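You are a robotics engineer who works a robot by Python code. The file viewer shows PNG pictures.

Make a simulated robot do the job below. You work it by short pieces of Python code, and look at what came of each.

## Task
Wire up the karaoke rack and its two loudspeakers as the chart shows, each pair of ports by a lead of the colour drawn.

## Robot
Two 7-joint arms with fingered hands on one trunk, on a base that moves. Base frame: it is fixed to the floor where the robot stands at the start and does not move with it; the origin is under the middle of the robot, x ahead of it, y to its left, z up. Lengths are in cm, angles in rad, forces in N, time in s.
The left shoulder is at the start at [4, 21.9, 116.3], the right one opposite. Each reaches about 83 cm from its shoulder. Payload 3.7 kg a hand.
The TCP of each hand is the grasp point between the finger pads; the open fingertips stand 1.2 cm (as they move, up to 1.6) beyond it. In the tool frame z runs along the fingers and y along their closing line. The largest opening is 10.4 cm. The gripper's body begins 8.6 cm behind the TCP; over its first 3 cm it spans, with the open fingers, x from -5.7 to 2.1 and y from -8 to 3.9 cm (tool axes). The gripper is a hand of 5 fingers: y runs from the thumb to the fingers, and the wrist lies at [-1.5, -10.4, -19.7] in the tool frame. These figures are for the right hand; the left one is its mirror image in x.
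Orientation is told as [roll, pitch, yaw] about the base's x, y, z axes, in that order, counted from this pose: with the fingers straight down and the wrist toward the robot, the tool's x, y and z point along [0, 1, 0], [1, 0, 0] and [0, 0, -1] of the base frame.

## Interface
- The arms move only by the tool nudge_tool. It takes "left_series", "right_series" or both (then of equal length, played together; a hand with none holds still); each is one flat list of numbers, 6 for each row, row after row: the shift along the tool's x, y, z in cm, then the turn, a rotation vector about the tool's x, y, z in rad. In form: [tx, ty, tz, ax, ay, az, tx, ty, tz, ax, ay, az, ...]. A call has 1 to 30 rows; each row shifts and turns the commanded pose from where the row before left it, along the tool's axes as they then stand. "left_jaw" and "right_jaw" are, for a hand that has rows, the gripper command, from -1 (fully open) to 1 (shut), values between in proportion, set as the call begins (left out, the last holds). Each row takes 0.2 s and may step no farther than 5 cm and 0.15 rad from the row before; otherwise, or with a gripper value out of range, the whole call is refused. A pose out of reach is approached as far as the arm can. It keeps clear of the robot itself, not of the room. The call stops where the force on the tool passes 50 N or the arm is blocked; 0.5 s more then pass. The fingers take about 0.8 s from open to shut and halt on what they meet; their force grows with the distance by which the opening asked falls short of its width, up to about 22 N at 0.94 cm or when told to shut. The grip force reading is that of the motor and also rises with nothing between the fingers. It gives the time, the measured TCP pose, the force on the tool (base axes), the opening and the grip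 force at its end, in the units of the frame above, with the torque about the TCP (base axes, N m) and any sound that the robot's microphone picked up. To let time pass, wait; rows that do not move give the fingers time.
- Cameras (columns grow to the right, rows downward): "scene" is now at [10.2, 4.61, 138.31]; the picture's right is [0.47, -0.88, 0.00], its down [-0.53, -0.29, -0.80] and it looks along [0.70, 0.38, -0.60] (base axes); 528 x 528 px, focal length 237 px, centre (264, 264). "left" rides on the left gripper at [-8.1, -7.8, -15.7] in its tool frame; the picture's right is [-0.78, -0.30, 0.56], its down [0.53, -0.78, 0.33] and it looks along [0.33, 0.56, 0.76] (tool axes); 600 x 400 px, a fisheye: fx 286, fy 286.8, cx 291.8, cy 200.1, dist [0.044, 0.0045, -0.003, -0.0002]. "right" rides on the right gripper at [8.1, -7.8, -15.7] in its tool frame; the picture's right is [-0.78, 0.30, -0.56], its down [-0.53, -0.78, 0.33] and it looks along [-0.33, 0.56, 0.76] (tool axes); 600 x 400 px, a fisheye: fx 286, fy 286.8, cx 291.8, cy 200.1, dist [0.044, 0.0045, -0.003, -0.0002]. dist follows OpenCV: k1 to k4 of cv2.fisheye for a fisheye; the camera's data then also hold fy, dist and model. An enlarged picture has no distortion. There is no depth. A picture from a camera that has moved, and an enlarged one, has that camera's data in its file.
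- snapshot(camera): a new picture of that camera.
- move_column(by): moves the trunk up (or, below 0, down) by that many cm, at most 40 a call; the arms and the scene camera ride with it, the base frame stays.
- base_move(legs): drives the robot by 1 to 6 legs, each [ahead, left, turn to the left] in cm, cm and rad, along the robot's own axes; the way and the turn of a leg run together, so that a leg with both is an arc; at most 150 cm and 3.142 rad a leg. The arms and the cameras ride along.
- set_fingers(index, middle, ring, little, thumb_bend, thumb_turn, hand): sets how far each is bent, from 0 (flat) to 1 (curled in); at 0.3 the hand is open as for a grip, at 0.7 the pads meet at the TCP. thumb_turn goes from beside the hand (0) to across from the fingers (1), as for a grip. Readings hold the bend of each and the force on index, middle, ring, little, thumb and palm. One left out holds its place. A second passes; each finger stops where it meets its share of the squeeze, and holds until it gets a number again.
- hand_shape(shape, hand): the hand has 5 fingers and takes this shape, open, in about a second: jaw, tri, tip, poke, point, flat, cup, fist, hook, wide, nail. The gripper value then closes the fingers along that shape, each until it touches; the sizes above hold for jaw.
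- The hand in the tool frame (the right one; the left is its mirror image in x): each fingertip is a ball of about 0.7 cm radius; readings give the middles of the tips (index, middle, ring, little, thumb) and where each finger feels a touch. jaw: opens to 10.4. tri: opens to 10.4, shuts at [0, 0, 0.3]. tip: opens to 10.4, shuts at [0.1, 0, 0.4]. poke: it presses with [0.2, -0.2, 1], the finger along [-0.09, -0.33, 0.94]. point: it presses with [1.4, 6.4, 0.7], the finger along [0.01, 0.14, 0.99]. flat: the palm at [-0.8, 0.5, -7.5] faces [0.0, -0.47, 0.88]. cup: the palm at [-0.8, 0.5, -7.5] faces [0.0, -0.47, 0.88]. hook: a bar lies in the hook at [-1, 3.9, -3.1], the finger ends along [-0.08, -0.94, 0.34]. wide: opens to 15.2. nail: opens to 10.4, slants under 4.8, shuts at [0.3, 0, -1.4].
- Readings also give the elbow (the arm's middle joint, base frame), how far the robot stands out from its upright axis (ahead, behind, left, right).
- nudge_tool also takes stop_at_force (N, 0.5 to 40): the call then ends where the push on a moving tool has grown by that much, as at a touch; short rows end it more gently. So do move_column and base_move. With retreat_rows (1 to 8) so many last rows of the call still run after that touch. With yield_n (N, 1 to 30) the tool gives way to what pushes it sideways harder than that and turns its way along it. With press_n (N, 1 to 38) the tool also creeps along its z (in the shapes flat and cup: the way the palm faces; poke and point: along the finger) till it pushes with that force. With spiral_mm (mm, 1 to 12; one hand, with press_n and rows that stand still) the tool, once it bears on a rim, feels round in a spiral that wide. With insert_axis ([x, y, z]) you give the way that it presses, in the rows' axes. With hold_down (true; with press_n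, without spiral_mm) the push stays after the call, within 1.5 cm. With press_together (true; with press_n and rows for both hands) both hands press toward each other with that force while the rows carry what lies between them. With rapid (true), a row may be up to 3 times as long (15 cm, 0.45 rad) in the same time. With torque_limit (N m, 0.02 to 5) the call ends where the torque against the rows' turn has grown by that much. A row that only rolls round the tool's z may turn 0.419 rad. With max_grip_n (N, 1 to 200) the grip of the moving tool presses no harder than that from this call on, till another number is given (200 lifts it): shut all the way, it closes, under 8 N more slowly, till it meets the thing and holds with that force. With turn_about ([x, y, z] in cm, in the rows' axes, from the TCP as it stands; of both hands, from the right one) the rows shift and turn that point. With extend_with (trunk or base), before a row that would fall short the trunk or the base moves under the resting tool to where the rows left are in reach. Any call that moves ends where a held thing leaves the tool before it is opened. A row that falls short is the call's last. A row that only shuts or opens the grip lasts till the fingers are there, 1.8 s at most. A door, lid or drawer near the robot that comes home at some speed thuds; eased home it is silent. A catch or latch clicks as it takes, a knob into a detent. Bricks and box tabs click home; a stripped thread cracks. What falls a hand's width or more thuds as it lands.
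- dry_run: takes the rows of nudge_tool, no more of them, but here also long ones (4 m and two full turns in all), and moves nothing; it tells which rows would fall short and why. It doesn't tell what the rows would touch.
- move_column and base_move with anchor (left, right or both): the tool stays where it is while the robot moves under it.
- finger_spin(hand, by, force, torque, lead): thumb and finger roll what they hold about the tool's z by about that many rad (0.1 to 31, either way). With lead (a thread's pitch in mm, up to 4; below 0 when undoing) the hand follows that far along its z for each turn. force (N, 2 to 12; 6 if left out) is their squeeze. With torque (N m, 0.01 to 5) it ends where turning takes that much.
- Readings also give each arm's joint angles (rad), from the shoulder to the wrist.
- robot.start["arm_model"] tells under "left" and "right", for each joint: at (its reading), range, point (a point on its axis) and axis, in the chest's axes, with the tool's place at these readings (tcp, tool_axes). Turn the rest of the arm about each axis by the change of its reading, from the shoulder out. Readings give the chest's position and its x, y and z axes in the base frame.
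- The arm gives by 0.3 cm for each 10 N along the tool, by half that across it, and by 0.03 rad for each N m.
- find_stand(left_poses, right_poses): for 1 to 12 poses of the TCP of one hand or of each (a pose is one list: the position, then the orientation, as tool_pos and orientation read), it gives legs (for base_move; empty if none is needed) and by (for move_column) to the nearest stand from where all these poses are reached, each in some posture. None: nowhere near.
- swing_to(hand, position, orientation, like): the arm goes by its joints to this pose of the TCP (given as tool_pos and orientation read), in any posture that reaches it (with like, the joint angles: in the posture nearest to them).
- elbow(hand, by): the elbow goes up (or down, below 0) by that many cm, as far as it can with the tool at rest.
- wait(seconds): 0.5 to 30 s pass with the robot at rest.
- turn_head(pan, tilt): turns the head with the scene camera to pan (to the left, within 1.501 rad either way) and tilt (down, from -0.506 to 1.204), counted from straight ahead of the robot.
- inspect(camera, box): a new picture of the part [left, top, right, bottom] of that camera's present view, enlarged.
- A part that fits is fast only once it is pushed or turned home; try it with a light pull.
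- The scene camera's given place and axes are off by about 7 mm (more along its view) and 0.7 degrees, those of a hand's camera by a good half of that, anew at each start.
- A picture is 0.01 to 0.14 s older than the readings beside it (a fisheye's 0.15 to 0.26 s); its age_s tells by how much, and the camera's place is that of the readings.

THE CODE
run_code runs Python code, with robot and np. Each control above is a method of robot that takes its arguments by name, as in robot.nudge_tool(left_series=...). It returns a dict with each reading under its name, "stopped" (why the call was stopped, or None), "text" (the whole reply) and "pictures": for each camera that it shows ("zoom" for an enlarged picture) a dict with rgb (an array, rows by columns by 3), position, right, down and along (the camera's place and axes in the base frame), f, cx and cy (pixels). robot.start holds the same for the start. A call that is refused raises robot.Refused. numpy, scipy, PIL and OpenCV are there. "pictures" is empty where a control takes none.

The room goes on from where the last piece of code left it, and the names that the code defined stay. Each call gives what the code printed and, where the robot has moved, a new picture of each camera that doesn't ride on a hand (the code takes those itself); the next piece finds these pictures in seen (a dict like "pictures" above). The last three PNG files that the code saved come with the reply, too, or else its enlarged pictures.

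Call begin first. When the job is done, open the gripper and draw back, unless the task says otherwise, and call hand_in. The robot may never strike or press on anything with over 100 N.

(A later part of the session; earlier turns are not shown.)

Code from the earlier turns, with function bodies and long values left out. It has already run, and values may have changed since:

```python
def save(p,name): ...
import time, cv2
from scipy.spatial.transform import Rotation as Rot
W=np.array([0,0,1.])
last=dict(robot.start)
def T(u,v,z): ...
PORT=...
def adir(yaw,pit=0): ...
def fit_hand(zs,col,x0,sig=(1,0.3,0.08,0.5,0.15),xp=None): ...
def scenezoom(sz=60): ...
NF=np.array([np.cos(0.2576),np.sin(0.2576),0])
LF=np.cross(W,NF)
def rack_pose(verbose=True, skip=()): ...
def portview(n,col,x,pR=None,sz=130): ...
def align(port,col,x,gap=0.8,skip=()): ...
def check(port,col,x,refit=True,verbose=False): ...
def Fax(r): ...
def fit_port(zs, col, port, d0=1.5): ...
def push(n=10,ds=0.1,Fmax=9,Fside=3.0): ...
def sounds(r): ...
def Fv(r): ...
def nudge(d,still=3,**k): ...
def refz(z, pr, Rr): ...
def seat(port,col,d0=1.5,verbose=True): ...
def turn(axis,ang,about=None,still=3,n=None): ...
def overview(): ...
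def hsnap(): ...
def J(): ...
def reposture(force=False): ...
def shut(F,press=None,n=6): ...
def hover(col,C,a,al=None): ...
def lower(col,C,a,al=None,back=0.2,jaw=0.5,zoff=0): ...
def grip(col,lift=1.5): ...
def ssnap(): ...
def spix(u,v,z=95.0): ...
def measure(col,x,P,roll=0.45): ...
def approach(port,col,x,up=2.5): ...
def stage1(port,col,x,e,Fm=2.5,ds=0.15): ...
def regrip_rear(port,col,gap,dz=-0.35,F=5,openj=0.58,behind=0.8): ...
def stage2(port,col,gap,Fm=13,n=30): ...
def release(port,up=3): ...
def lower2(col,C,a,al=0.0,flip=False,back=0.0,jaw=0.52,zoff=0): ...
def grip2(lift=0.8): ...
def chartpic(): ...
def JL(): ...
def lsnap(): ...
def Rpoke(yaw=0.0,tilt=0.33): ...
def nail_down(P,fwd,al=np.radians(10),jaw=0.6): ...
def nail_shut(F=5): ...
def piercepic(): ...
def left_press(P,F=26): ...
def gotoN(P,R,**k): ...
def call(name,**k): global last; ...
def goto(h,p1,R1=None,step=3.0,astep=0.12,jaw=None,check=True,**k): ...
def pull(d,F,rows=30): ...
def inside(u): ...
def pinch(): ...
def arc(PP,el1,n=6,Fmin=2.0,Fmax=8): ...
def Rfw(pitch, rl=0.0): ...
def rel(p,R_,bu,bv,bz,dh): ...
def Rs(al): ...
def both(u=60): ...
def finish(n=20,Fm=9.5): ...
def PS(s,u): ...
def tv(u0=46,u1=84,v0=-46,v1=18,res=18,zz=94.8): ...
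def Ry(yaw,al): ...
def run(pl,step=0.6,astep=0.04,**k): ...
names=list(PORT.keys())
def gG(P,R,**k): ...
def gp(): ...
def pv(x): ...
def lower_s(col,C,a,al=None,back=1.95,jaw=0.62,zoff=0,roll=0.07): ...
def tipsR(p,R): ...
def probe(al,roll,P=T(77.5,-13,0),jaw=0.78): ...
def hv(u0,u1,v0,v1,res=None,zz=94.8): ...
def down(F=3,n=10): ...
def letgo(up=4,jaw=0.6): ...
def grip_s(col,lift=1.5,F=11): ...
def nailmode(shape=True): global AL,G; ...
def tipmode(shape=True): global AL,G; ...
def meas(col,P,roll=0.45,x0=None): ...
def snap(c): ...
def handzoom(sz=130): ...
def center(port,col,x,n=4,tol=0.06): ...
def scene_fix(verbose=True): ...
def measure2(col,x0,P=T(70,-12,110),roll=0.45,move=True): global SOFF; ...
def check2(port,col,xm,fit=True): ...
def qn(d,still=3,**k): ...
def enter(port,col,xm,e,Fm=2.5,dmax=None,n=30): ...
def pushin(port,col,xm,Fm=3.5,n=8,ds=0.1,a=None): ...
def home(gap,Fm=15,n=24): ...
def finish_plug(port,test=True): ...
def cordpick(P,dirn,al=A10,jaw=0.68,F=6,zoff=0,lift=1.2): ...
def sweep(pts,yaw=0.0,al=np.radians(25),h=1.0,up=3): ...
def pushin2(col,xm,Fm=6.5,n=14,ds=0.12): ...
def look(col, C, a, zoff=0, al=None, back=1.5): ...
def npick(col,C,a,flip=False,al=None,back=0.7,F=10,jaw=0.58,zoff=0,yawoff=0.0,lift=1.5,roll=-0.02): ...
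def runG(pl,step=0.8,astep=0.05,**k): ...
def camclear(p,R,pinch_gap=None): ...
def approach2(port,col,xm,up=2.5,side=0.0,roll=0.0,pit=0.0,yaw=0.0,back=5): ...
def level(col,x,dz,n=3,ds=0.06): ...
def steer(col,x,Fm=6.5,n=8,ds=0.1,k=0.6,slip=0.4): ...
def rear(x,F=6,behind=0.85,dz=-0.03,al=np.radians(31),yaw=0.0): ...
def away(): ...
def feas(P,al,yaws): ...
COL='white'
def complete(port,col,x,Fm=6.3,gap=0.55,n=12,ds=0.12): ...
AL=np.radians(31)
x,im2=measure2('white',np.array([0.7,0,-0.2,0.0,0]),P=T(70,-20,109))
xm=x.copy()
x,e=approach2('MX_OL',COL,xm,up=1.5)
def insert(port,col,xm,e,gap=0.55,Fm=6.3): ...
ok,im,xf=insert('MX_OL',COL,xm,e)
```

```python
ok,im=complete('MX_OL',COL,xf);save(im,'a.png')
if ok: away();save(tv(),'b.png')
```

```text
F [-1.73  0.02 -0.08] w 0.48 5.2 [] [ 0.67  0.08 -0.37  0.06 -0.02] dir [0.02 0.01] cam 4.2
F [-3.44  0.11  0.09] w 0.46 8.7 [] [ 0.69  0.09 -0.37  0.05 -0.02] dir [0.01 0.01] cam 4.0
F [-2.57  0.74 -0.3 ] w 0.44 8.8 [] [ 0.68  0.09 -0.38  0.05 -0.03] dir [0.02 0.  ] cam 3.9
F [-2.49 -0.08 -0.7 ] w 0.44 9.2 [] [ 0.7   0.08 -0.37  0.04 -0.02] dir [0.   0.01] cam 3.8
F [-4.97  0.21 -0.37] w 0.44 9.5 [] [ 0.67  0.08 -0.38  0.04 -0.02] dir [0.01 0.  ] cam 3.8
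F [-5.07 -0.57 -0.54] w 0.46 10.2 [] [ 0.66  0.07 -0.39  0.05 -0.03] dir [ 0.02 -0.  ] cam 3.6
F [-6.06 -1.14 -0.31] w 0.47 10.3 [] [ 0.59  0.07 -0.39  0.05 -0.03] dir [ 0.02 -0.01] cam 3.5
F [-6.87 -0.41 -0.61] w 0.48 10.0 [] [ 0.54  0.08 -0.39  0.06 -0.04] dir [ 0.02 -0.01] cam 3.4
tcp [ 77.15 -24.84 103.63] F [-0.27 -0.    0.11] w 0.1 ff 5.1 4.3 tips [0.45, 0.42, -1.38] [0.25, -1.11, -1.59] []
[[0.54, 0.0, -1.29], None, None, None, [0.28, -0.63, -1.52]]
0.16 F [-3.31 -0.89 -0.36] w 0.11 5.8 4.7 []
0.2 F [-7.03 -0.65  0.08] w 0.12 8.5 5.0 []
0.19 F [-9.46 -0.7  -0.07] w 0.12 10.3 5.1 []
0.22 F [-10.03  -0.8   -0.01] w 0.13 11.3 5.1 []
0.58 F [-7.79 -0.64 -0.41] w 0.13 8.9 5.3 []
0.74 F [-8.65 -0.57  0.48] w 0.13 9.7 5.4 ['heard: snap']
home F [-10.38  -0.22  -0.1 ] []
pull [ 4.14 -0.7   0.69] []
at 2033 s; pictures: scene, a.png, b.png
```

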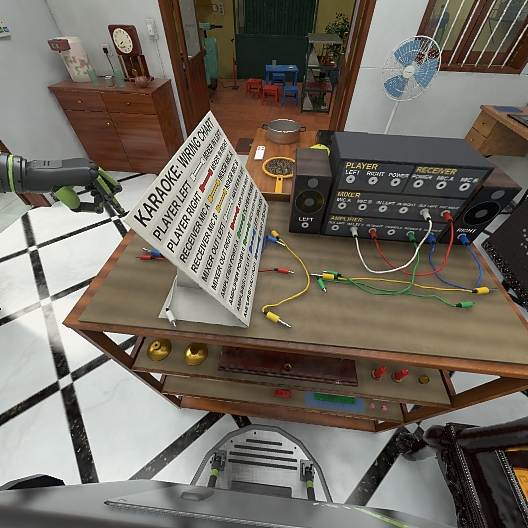

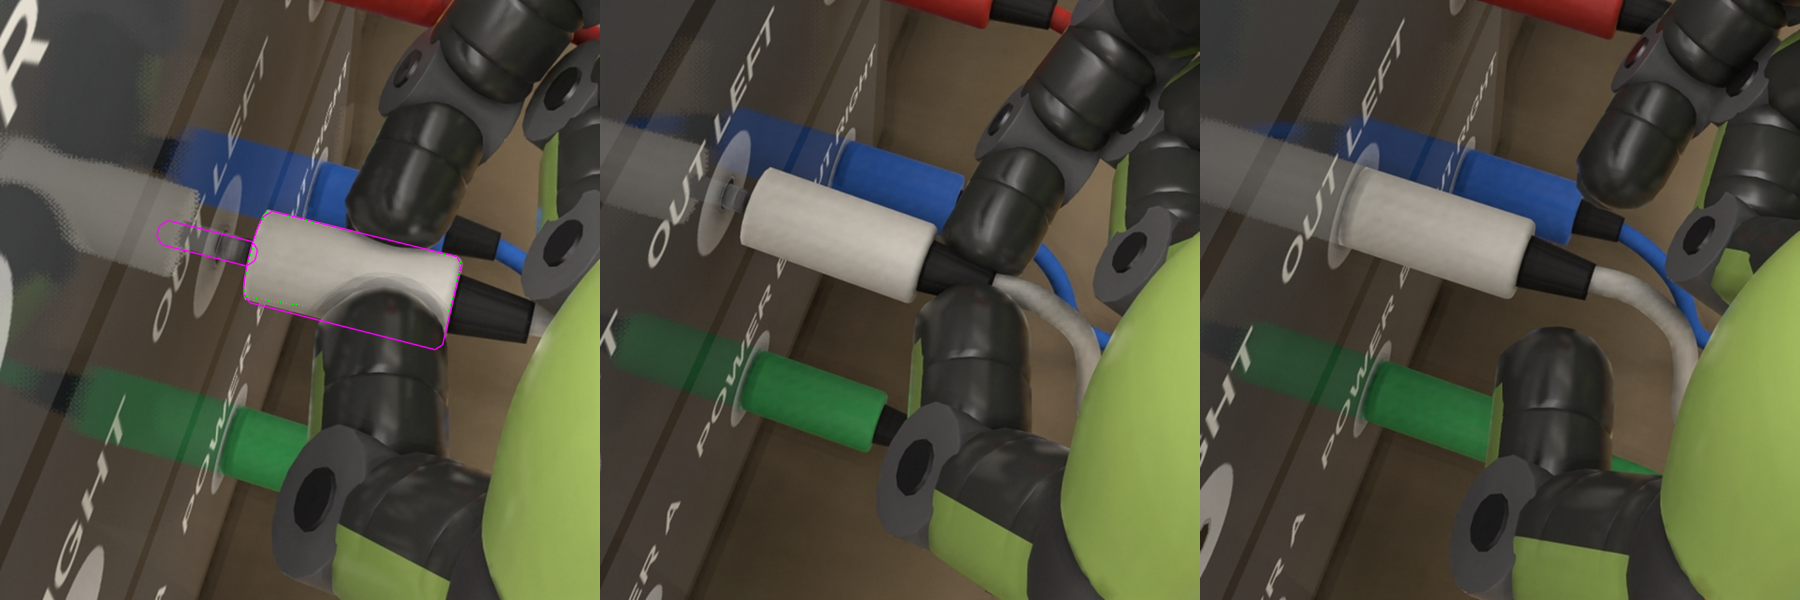

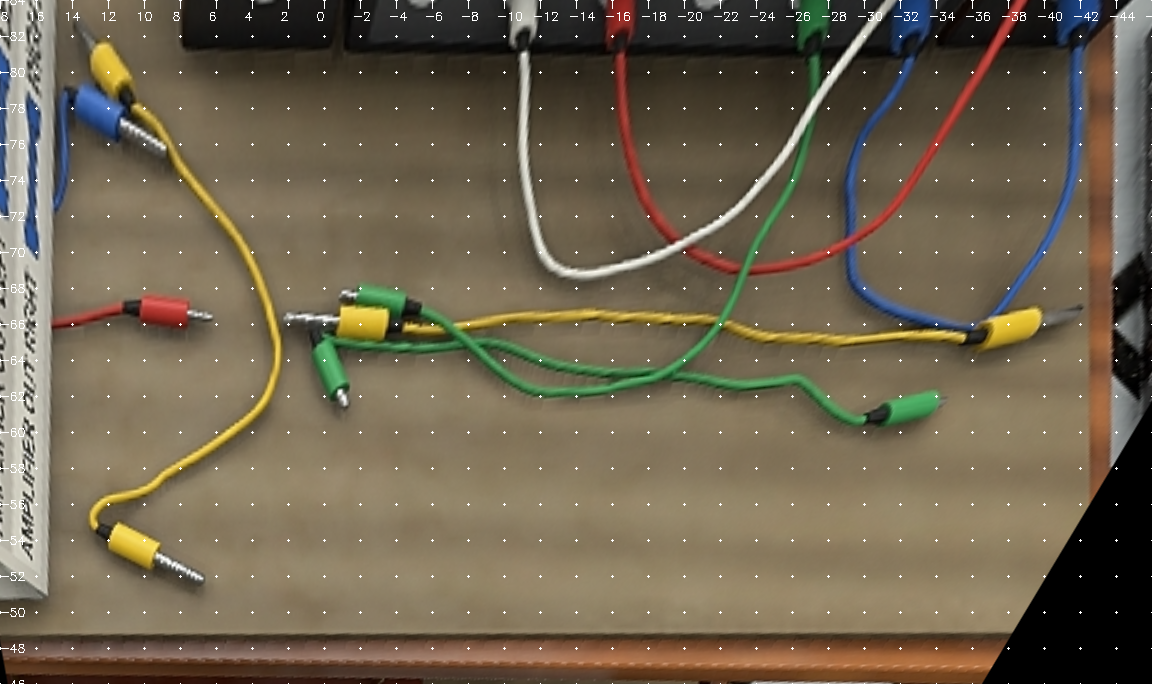

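```python
AL=np.radians(33);COL='green'
runG([(T(60,-32,110),Ry(0.0,AL)),(T(60,-31,105),Ry(-1.2,AL))],step=1.5,astep=0.1)
im=npick('green',T(61.2,-32.3,95),adir(-1.3),back=0.8,yawoff=0.08);J();save(im,'a.png')
if last['right_finger forces'][0]>3:
    runG([(T(55,-35,100),Ry(-1.2,AL)),(T(53,-38,106),Ry(-1.0,AL)),(T(53,-39,114),Ry(-0.8,AL))],step=0.5);call('wait',seconds=0.5)
    save(tv(),'b.png')
```

```text
[ 60.05 -31.96 110.13] [ 0.5  -0.44 -0.8 ] 0.1 []
[ 59.94 -31.09 105.04] [-0.38  0.93 -0.2 ] 0.0 []
green C [ 60.94 -32.17  94.98] yaw -1.347 medres 0.009
green C [ 61.29 -33.24  94.98] yaw -1.346 medres 0.007
fit rejected
down [95.14 95.17] [0.0, 0.0, 0.5, 0.1, 3.8, 0.1]
tcp [ 60.56 -31.75  93.96] F [-0.39 -0.06  4.33] w 0.68 ff 7.6 5.7 tips [0.37, 0.86, -1.46] [0.24, -1.3, -1.53] []
tcp [ 60.58 -31.74  93.98] F [-0.62 -0.6   4.42] w 0.56 ff 12.1 9.7 tips [0.37, 0.74, -1.43] [0.24, -1.3, -1.53] []
[[0.2, 0.46, -1.23], None, None, None, [0.22, -0.68, -1.28]]
tcp [ 60.49 -31.91  95.07] F [ 0.14  0.4  -0.28] w 0.5 ff 4.0 4.3 tips [0.4, 0.97, -1.36] [0.21, -1.23, -1.5] []
[[0.33, 0.41, -1.19], None, None, None, [0.22, -0.66, -1.33]]
q [1.766, 0.728, -2.239, 1.525, -1.555, 1.873, 0.6] elbow [ 45.96 -32.06 125.2 ]
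right hand would fall short: row 3 (row 3: joint 3, 6 at its end (1 is at the shoulder); short by 4.4 cm and 0.105 rad; another posture of the arm reaches the last pose; with extend_with the robot looks for a place from which the rows are in reach)
right fingertips at the last pose, as now bent (base frame): [[60.5, -25.0, 114.1], [58.1, -22.1, 117.0], [56.7, -21.2, 116.8], [55.7, -20.4, 116.7], [61.4, -22.9, 114.1]]
Traceback (most recent call last):
  File "code195", line 5, in <module>
    runG([(T(55,-35,100),Ry(-1.2,AL)),(T(53,-38,106),Ry(-1.0,AL)),(T(53,-39,114),Ry(-0.8,AL))],step=0.5);call('wait',seconds=0.5)
    ~~~~^^^^^^^^^^^^^^^^^^^^^^^^^^^^^^^^^^^^^^^^^^^^^^^^^^^^^^^^^^^^^^^^^^^^^^^^^^^^^^^^^^^^^^^^^^^^^^^^
  File "code176", line 3, in runG
    if not d['text'].startswith('every'): print(d['text'][:600]);raise RuntimeError('dry')
                                                                 ^^^^^^^^^^^^^^^^^^^^^^^^^
RuntimeError: dry
at 2054 s; pictures: scene, a.png
```

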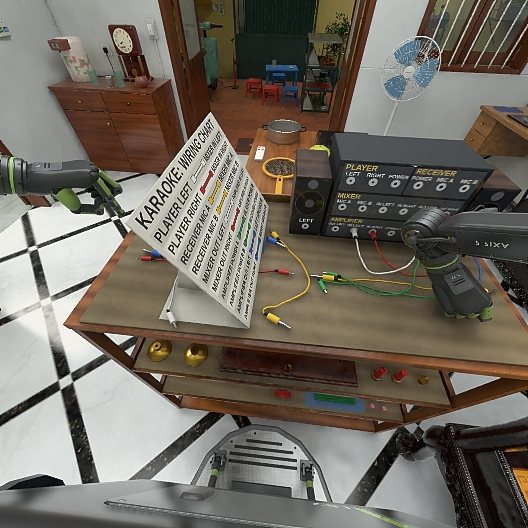

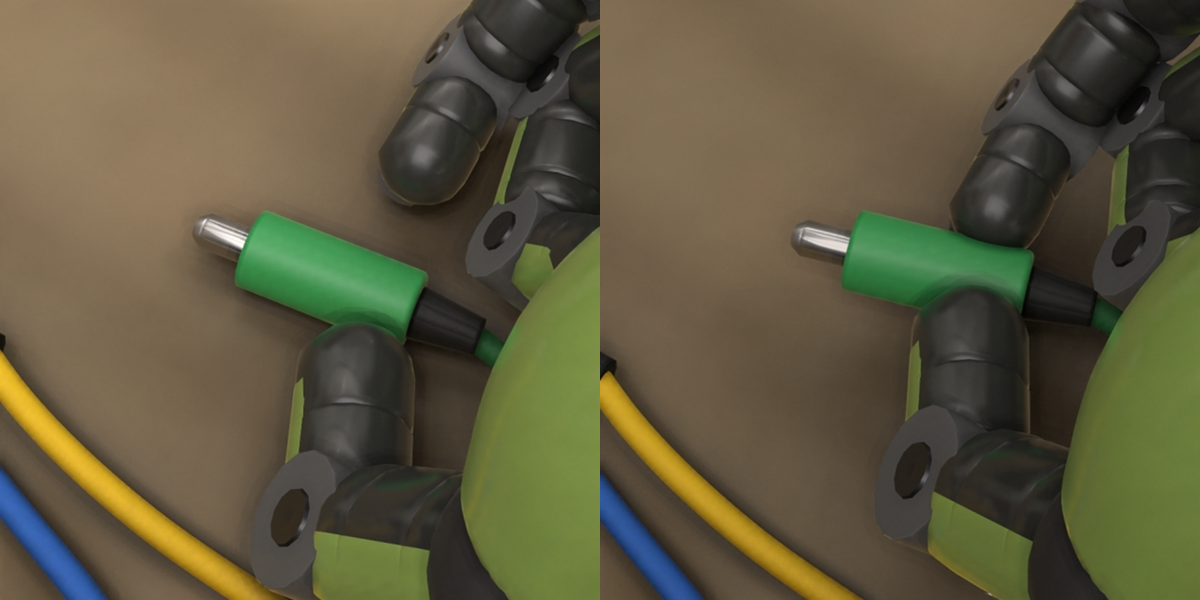

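```python
runG([(T(55,-35,99),Ry(-1.2,AL-0.1)),(T(53,-40,101),Ry(-0.9,AL-0.2)),(T(53,-44,103),Ry(-0.7,AL-0.2))],step=0.5);call('wait',seconds=0.5);J()
save(tv(),'b.png')
```

```text
[ 54.83 -35.03  99.11] [-1.04 -0.04 -0.5 ] 3.7 []
[ 52.94 -39.88 100.82] [ 0.51 -0.03  0.4 ] 3.7 []
[ 53.09 -43.94 103.03] [-0.11  1.17 -0.4 ] 3.6 []
q [2.161, 1.436, -2.271, 1.983, -2.091, 1.936, -0.297] elbow [ 27.02 -43.56 123.51]
at 2063 s; pictures: scene, b.png
```

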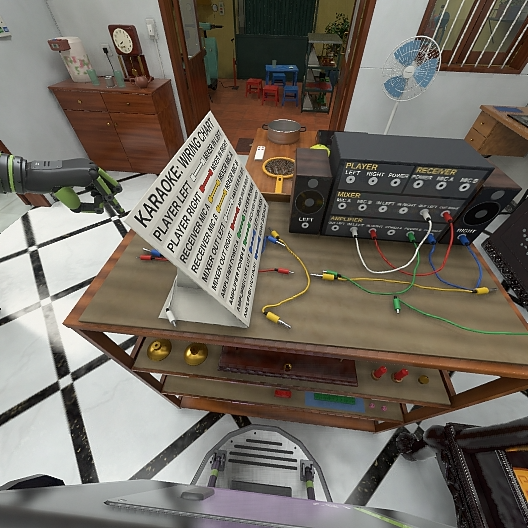

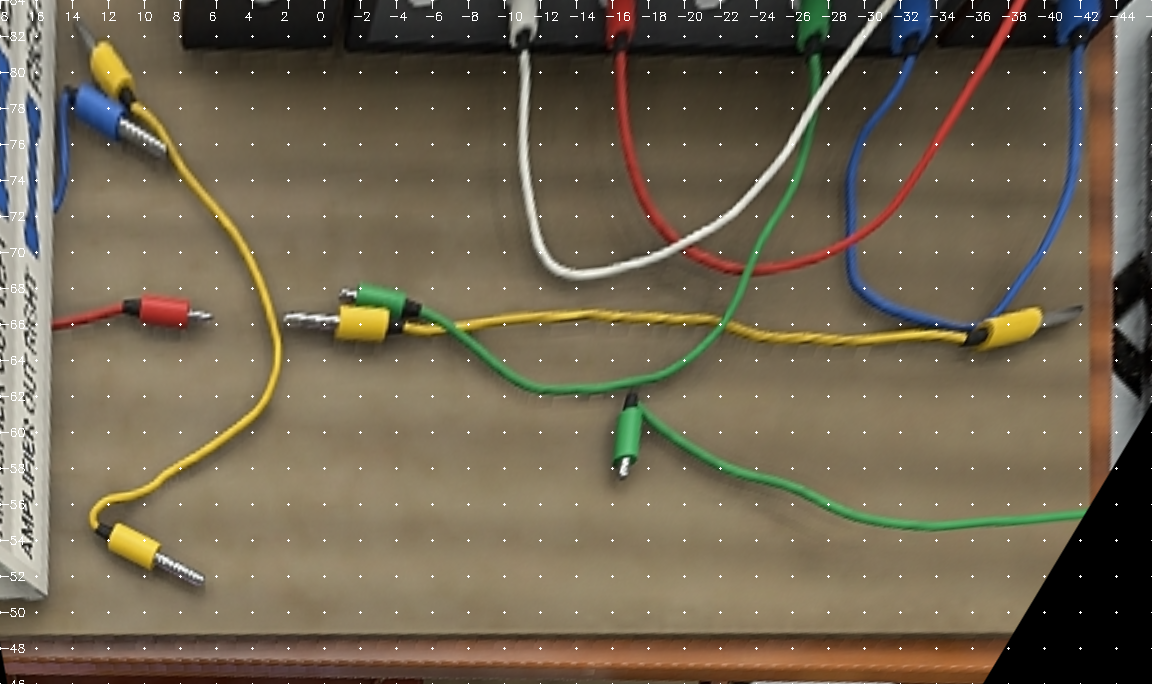

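```python
runG([(T(60,-40,106),Ry(-0.2,AL-0.1)),(T(67,-31,109),Ry(0.5,AL))],astep=0.06)
x,im2=measure2(COL,np.array([0.75,0,-0.2,0.0,0]),P=T(70,-23,110));xm=x.copy()
save(im2,'a.png');save(tv(),'b.png')
```

```text
[ 60.03 -39.93 105.95] [-0.36  0.2  -0.2 ] 3.6 []
[ 67.11 -31.21 108.93] [-1.08  0.6   0.8 ] 3.6 []
tcp [ 70.07 -22.4  108.9 ] F [ 0.02  0.31 -0.07] w 0.55 ff 3.5 3.4 tips [0.23, 0.88, -1.27] [0.31, -1.3, -1.53] []
rings ['PL_L', 'PL_R', 'PL_P', 'RC_P', 'RC_A', 'RC_B', 'MX_A', 'MX_B', 'MX_IL', 'MX_IR', 'AM_OL', 'AM_PA', 'SP_L'] shift [ 0.2  -0.12  0.09] rot [-0.0024, 0.0007, 0.0083] res 0.01
scene rings 12 shift [-0.02 -0.1  -0.05] rot [-0.003, 0.0003, 0.0043] res 0.005
in hand [0.713, 0.115, -0.082, 0.057, 0.041, -0.0, 0.0]
in hand [0.684, 0.183, 0.059, 0.052, 0.041, -0.0, 0.0, 0.282, -0.283]
in hand [0.749, 0.03, -0.289, 0.049, 0.044, 0.0, 0.0, 0.002, -0.007]
at 2073 s; pictures: scene, a.png, b.png
```

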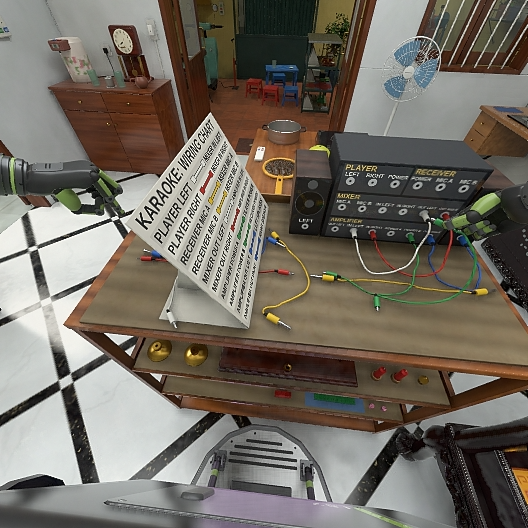

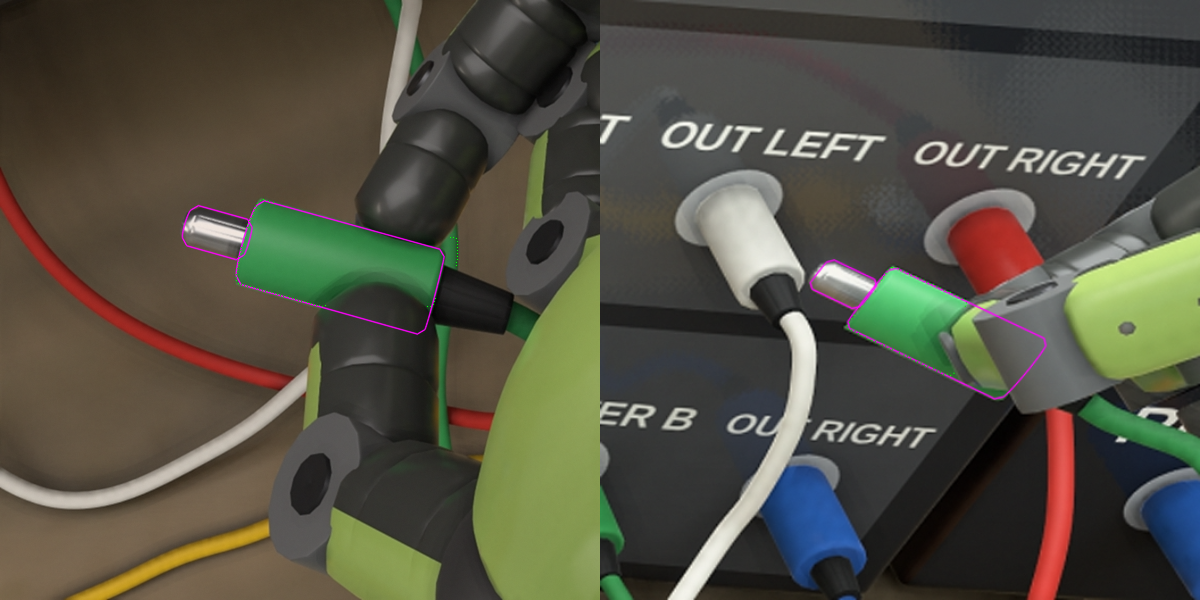

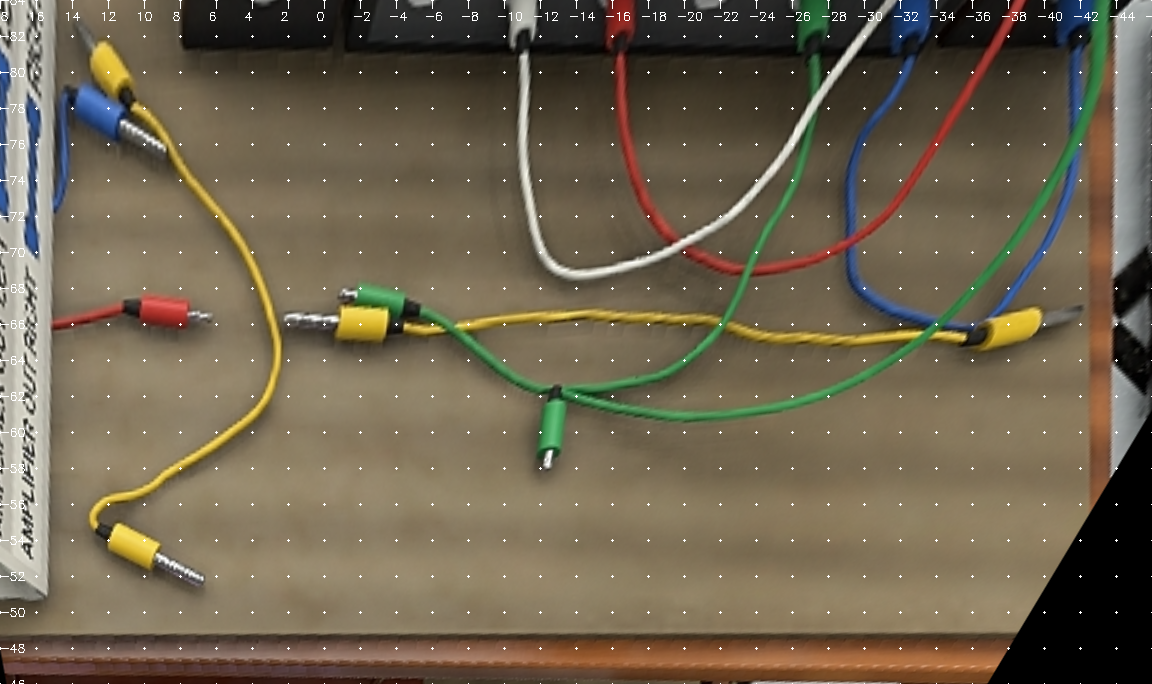

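```python
Dk=Rot.from_rotvec(-0.009*W).as_matrix();piv=T(81,-1,0)
for n in names:
    if not n.startswith('SP'): PORT[n]=piv+Dk@(PORT[n]-piv)
NF=Dk@NF;LF=Dk@LF;rack_pose()
runG([(T(72,-19,108),Ry(0.3,AL))],astep=0.06)
x,e=approach2('AM_PA',COL,xm,up=5,back=2.8,pit=0.01,yaw=0.02)
xf,im=fit_hand([handzoom(115)],COL,x,sig=(0.5,0.3,0.05,0.4,0.15))
save(np.hstack([im,cv2.resize(hsnap()['rgb'],(900,600))]),'a.png')
```

```text
rings ['PL_L', 'PL_R', 'PL_P', 'RC_P', 'RC_A', 'RC_B', 'MX_A', 'MX_B', 'MX_IL', 'MX_IR', 'AM_OL', 'AM_PA', 'SP_L'] shift [ 0.02 -0.03  0.08] rot [-0.0019, 0.0007, -0.0001] res 0.012
[ 71.9  -18.91 108.  ] [ 0.53 -0.34 -0.1 ] 3.4 []
camera to face with pin 60% in: 2.95
tip-port [-0.54  0.03 -0.18] dir [0.03 0.01] dx [0.02 0.03 0.01]
tip-port [-0.51 -0.08  0.07] dir [0.03 0.01] dx [0.02 0.04 0.01]
tip-port [-0.51  0.06  0.06] dir [0.03 0.01] dx [0.02 0.03 0.01]
tip-port [-0.47 -0.05 -0.04] dir [0.03 0.01] dx [0.01 0.04 0.01]
q [1.792, 0.578, -2.185, 1.567, -2.128, 1.454, -0.225] elbow [ 48.08 -28.26 126.18]
tcp [ 77.75 -20.14  96.8 ] F [ 0.42 -0.08  0.06] w 0.49 ff 4.6 4.5 tips [0.32, 0.76, -1.25] [0.31, -1.3, -1.53] []
in hand [0.769, 0.094, -0.226, 0.082, 0.093, -0.0, 0.0]
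at 2085 s; pictures: scene, a.png
```

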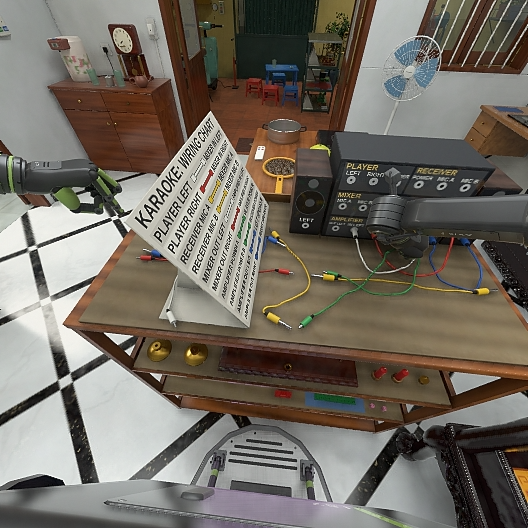

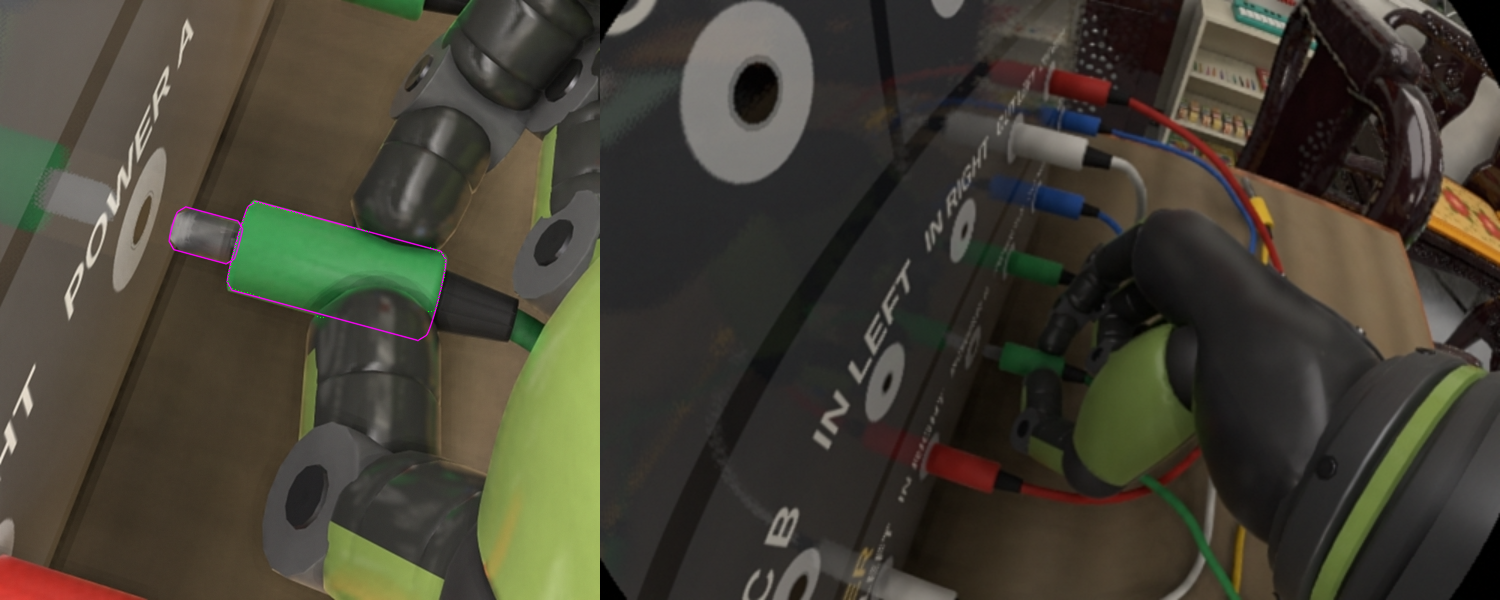

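```python
def insert(port,col,xm,e,gap=0.55,Fm=6.3):
    x,e=enter(port,col,xm,e,Fm=2.2)
    xf,im=fit_hand([handzoom(115)],col,x,sig=(0.5,0.3,0.03,0.4,0.1))
    if last['stopped'] or e[0]<0.13: print('not in');return False,im,xf
    ok,im=complete(port,col,xf,gap=gap,Fm=Fm);return ok,im,xf
x,e=enter('AM_PA',COL,xm,e,Fm=2.2)
xf,im=fit_hand([handzoom(115)],COL,x,sig=(0.5,0.3,0.03,0.4,0.1));save(im,'a.png')
```

```text
F [-0.18  0.27 -0.01] w 0.49 4.7 [] tip-port [0.04 0.2  0.01] dir [0.03 0.01] dx [0.02 0.04 0.01]
F [ 0.2  -0.04  0.04] w 0.49 4.6 [] tip-port [-0.16 -0.06 -0.05] dir [0.03 0.01] dx [0.01 0.04 0.01]
F [-0.23  0.97 -0.49] w 0.49 4.8 [] tip-port [-0.07  0.06  0.11] dir [0.05 0.01] dx [0.01 0.05 0.03]
F [-1.02  0.08 -0.19] w 0.49 4.7 [] tip-port [0.23 0.03 0.01] dir [0.06 0.01] dx [-0.    0.05  0.03]
F [-2.44  0.24 -0.21] w 0.49 8.7 [] tip-port [ 0.39 -0.05  0.01] dir [0.03 0.01] dx [-0.08  0.04  0.01]
in hand [0.685, 0.082, -0.247, 0.083, 0.099, -0.0, 0.0]
at 2091 s; pictures: scene, a.png
```

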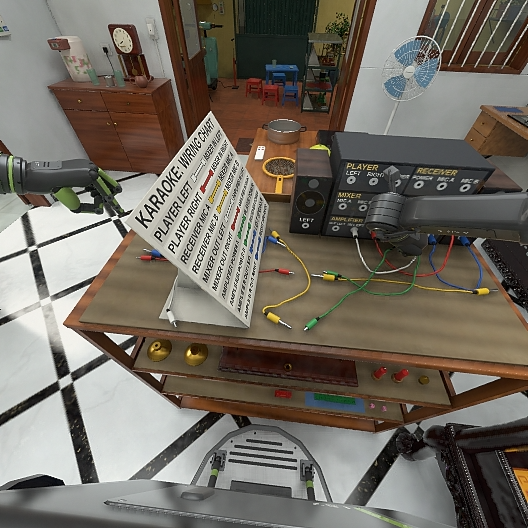

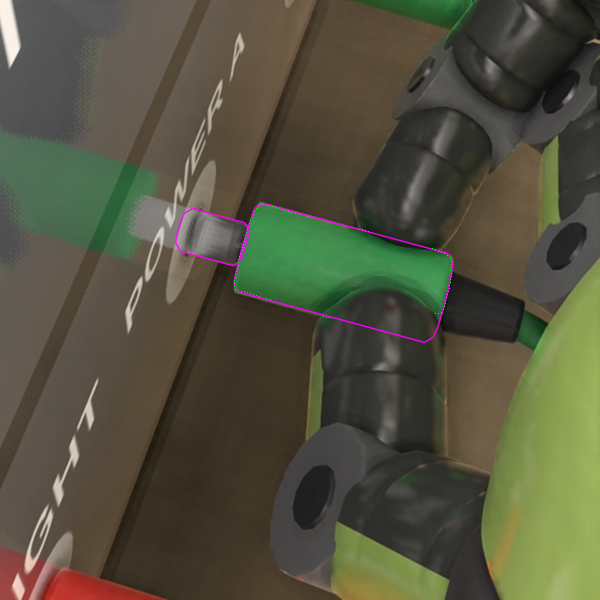

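```python
ok,im=complete('AM_PA',COL,xf,gap=0.45,Fm=6.0,ds=0.1);save(im,'a.png')
if ok: 
    qn([-0.5,0,4],still=0);away();save(tv(),'b.png')
```

```text
F [-2.63  0.07 -0.32] w 0.48 8.9 [] [ 0.69  0.1  -0.25  0.09  0.09] dir [0.07 0.06] cam 3.0
F [-3.28  0.22  0.2 ] w 0.48 9.2 [] [ 0.68  0.1  -0.24  0.08  0.1 ] dir [0.05 0.06] cam 3.0
F [-4.7  -0.05 -0.31] w 0.48 9.3 [] [ 0.68  0.09 -0.24  0.07  0.1 ] dir [0.04 0.06] cam 3.0
F [-4.44  0.   -0.24] w 0.48 9.5 [] [ 0.66  0.08 -0.25  0.08  0.08] dir [0.05 0.04] cam 2.9
F [-5.88 -0.42  0.21] w 0.48 9.9 [] [ 0.6   0.07 -0.26  0.08  0.07] dir [0.06 0.03] cam 2.8
F [-6.57 -0.57 -0.02] w 0.51 10.2 [] [ 0.58  0.05 -0.26  0.06  0.08] dir [0.03 0.04] cam 2.7
tcp [ 77.15 -19.79  96.71] F [-1.05 -0.57  0.03] w 0.01 ff 8.8 5.0 tips [0.42, 0.44, -1.31] [0.25, -1.13, -1.52] []
[[0.83, 0.09, -0.95], None, None, None, [0.29, -0.72, -1.48]]
-0.04 F [-4.67 -1.57 -0.02] w 0.01 11.3 5.4 []
0.05 F [-7.37 -1.53 -0.15] w 0.01 12.4 5.5 []
0.28 F [-9.32 -1.45 -0.3 ] w 0.04 16.0 5.9 []
0.39 F [-8.   -1.62 -0.47] w 0.04 14.1 5.8 []
0.61 F [-8.75 -1.56 -0.19] w 0.03 14.4 6.6 ['heard: snap']
home F [-10.61  -0.83  -0.07] []
pull [ 3.03 -0.12  0.02] []
at 2122 s; pictures: scene, a.png, b.png
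```

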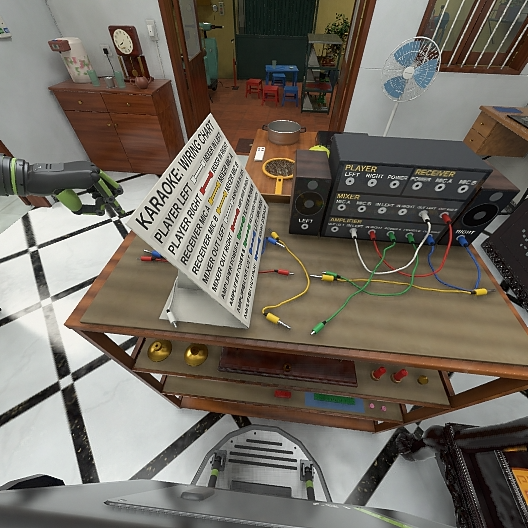

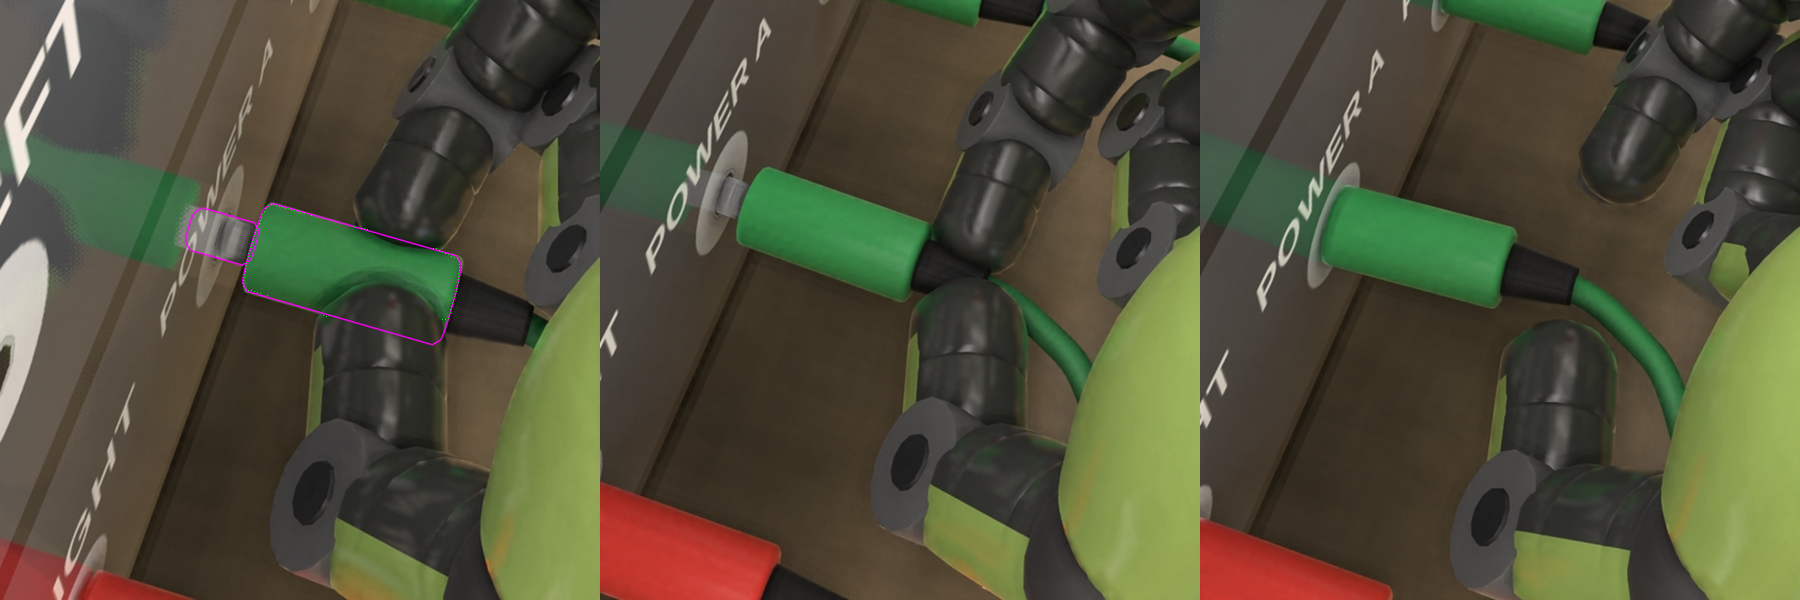

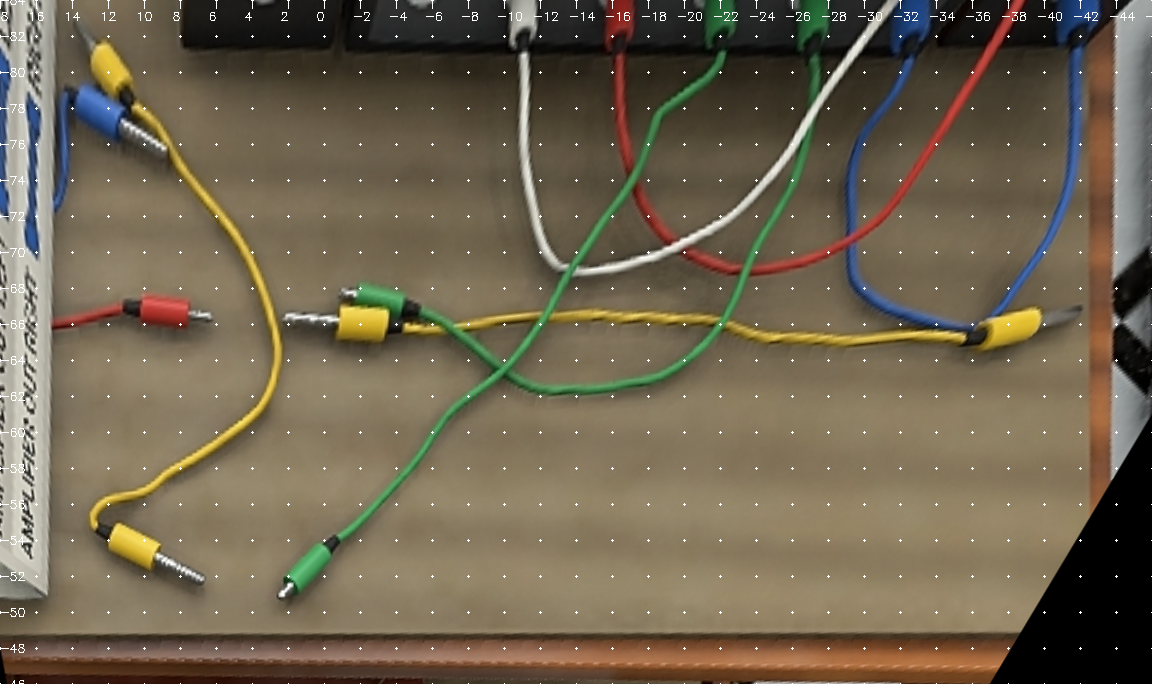

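```python
COL='yellow'
runG([(T(60,-10,112),Ry(1.2,0.3)),(T(56,8,104),Ry(1.4,0.26))],step=2,astep=0.1)
im=npick('yellow',T(53.6,10.7,95.1),adir(-2.05),flip=True,al=np.radians(15),back=2.0,F=9,jaw=0.62,yawoff=0.25);save(im,'a.png');J()
```

```text
[ 59.74 -10.06 112.07] [ 0.29 -0.07  0.1 ] 0.0 []
[ 55.97   8.13 103.98] [0.   0.82 0.2 ] 0.0 []
yellow C [53.32 10.7  95.1 ] yaw -2.008 medres 0.016
yellow C [53.31 10.44 95.1 ] yaw -2.024 medres 0.045
down [95.31 95.44] [0.0, 0.1, 0.1, 0.1, 0.0, 0.1]
tcp [54.59 12.01 93.77] F [ 1.13 -0.38  4.34] w 0.95 ff 0.1 1.8 tips [0.34, 1.09, -1.41] [0.25, -1.14, -1.62] []
tcp [54.45 12.22 93.85] F [-0.22  0.29  3.75] w 0.52 ff 2.4 3.1 tips [0.42, 0.78, -1.41] [0.26, -0.92, -1.69] []
[[0.34, 0.22, -1.42], None, None, None, [0.15, -0.28, -1.48]]
tcp [54.55 12.04 95.09] F [-0.24  0.37 -0.05] w 0.19 ff 4.2 3.9 tips [0.48, 0.66, -1.38] [0.28, -0.79, -1.63] []
[[0.28, 0.23, -1.26], None, None, None, [0.22, -0.27, -1.35]]
q [1.77, 0.183, -2.056, 2.244, -2.365, 1.433, -0.6] elbow [ 52.71 -16.49 127.41]
at 2142 s; pictures: scene, a.png
```

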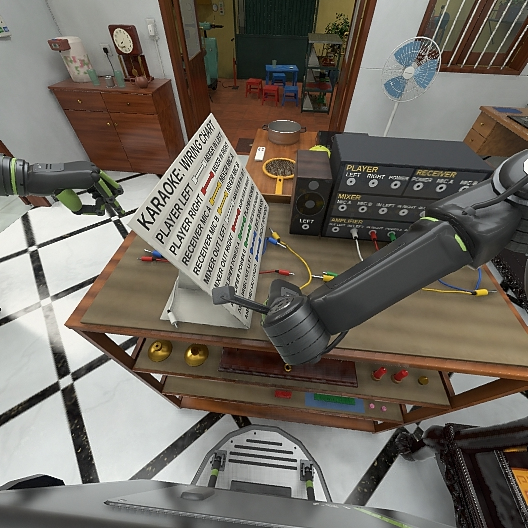

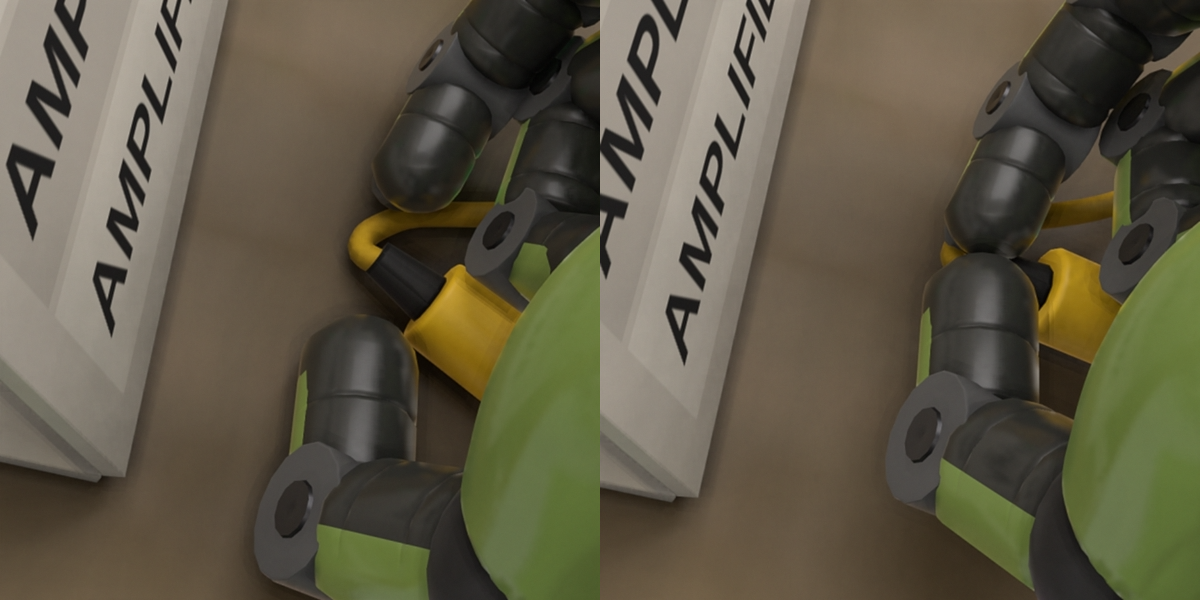

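```python
a15=np.radians(15)
runG([(T(55,8,103),Ry(1.35,a15)),(T(56,-5,104),Ry(1.5,a15)),(T(55,-19,101),Ry(1.7,a15))],step=0.6);call('wait',seconds=0.5)
save(hv(50,84,-22,16),'a.png')
```

```text
[ 54.73   8.2  103.08] [ 0.51 -0.03 -0.3 ] 4.2 []
[ 56.1   -5.07 103.91] [-1.31  0.13 -0.3 ] 4.2 []
[ 55.1  -19.03 100.79] [-0.14  0.24 -0.2 ] 4.1 []
at 2157 s; pictures: scene, a.png
```

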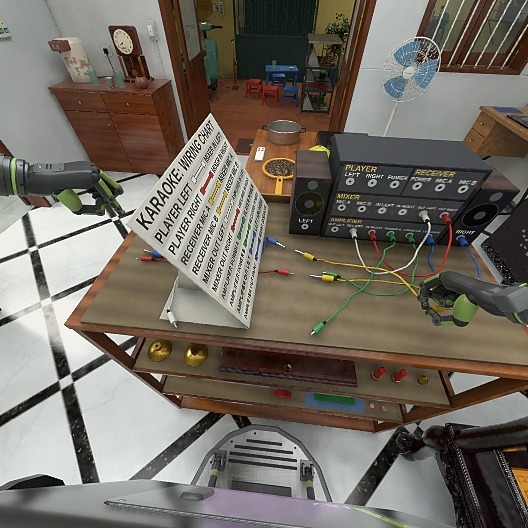

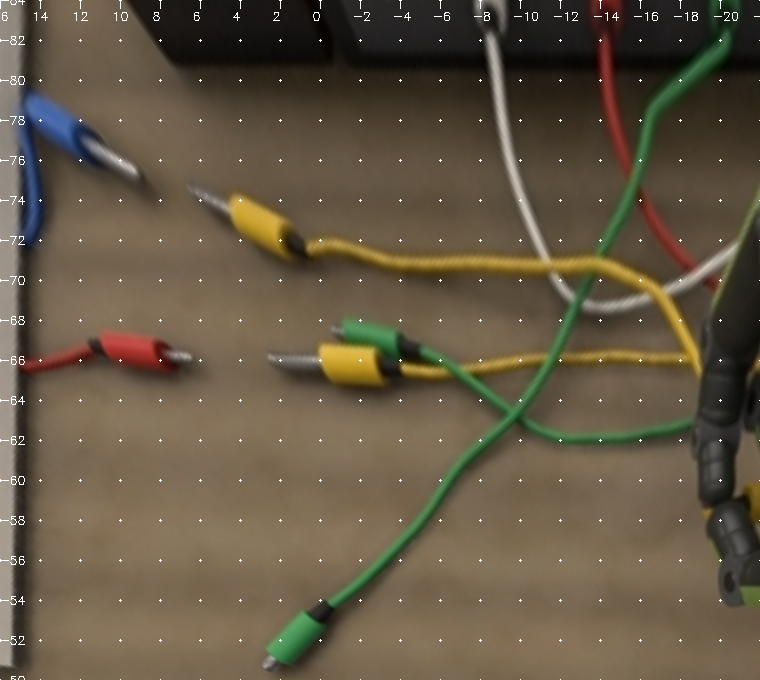

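```python
gG(T(55.5,-20,96.2),Ry(1.7,a15),step=0.6);letgo(jaw=0.62)
AL=np.radians(30)
runG([(T(62,-10,106),Ry(1.3,AL))],step=1.5,astep=0.1)
save(hv(50,84,-22,16),'b.png')
im=npick('yellow',T(72.6,2.9,95.1),adir(0.97),back=0.7,jaw=0.55);J();save(im,'a.png')
```

```text
[ 62.08 -10.13 105.96] [-1.28  0.22 -0.1 ] 0.0 []
yellow C [72.05  2.27 95.1 ] yaw 1.005 medres 0.01
yellow C [71.88  2.3  95.1 ] yaw 1.009 medres 0.009
down [95.3  95.33] [0.0, 0.0, 0.0, 0.0, 3.6, 0.0]
tcp [72.04  1.83 93.84] F [-0.02 -0.32  3.82] w 0.83 ff 7.3 8.8 tips [0.31, 1.02, -1.32] [0.3, -1.42, -1.48] []
tcp [72.    1.82 93.82] F [ 0.34 -0.2   4.2 ] w 0.68 ff 11.1 11.9 tips [0.45, 0.99, -1.3] [0.31, -1.34, -1.49] []
[[0.43, 0.62, -1.22], None, None, None, [0.24, -0.87, -1.57]]
tcp [72.05  1.97 94.98] F [-0.15  0.13  0.05] w 0.69 ff 6.0 6.1 tips [0.25, 1.04, -1.3] [0.31, -1.42, -1.41] []
[[0.28, 0.65, -1.25], None, None, None, [0.19, -0.76, -1.4]]
q [1.56, 0.6, -1.911, 1.922, -2.585, 1.178, -0.735] elbow [ 48.82 -28.44 120.76]
at 2180 s; pictures: scene, b.png, a.png
```

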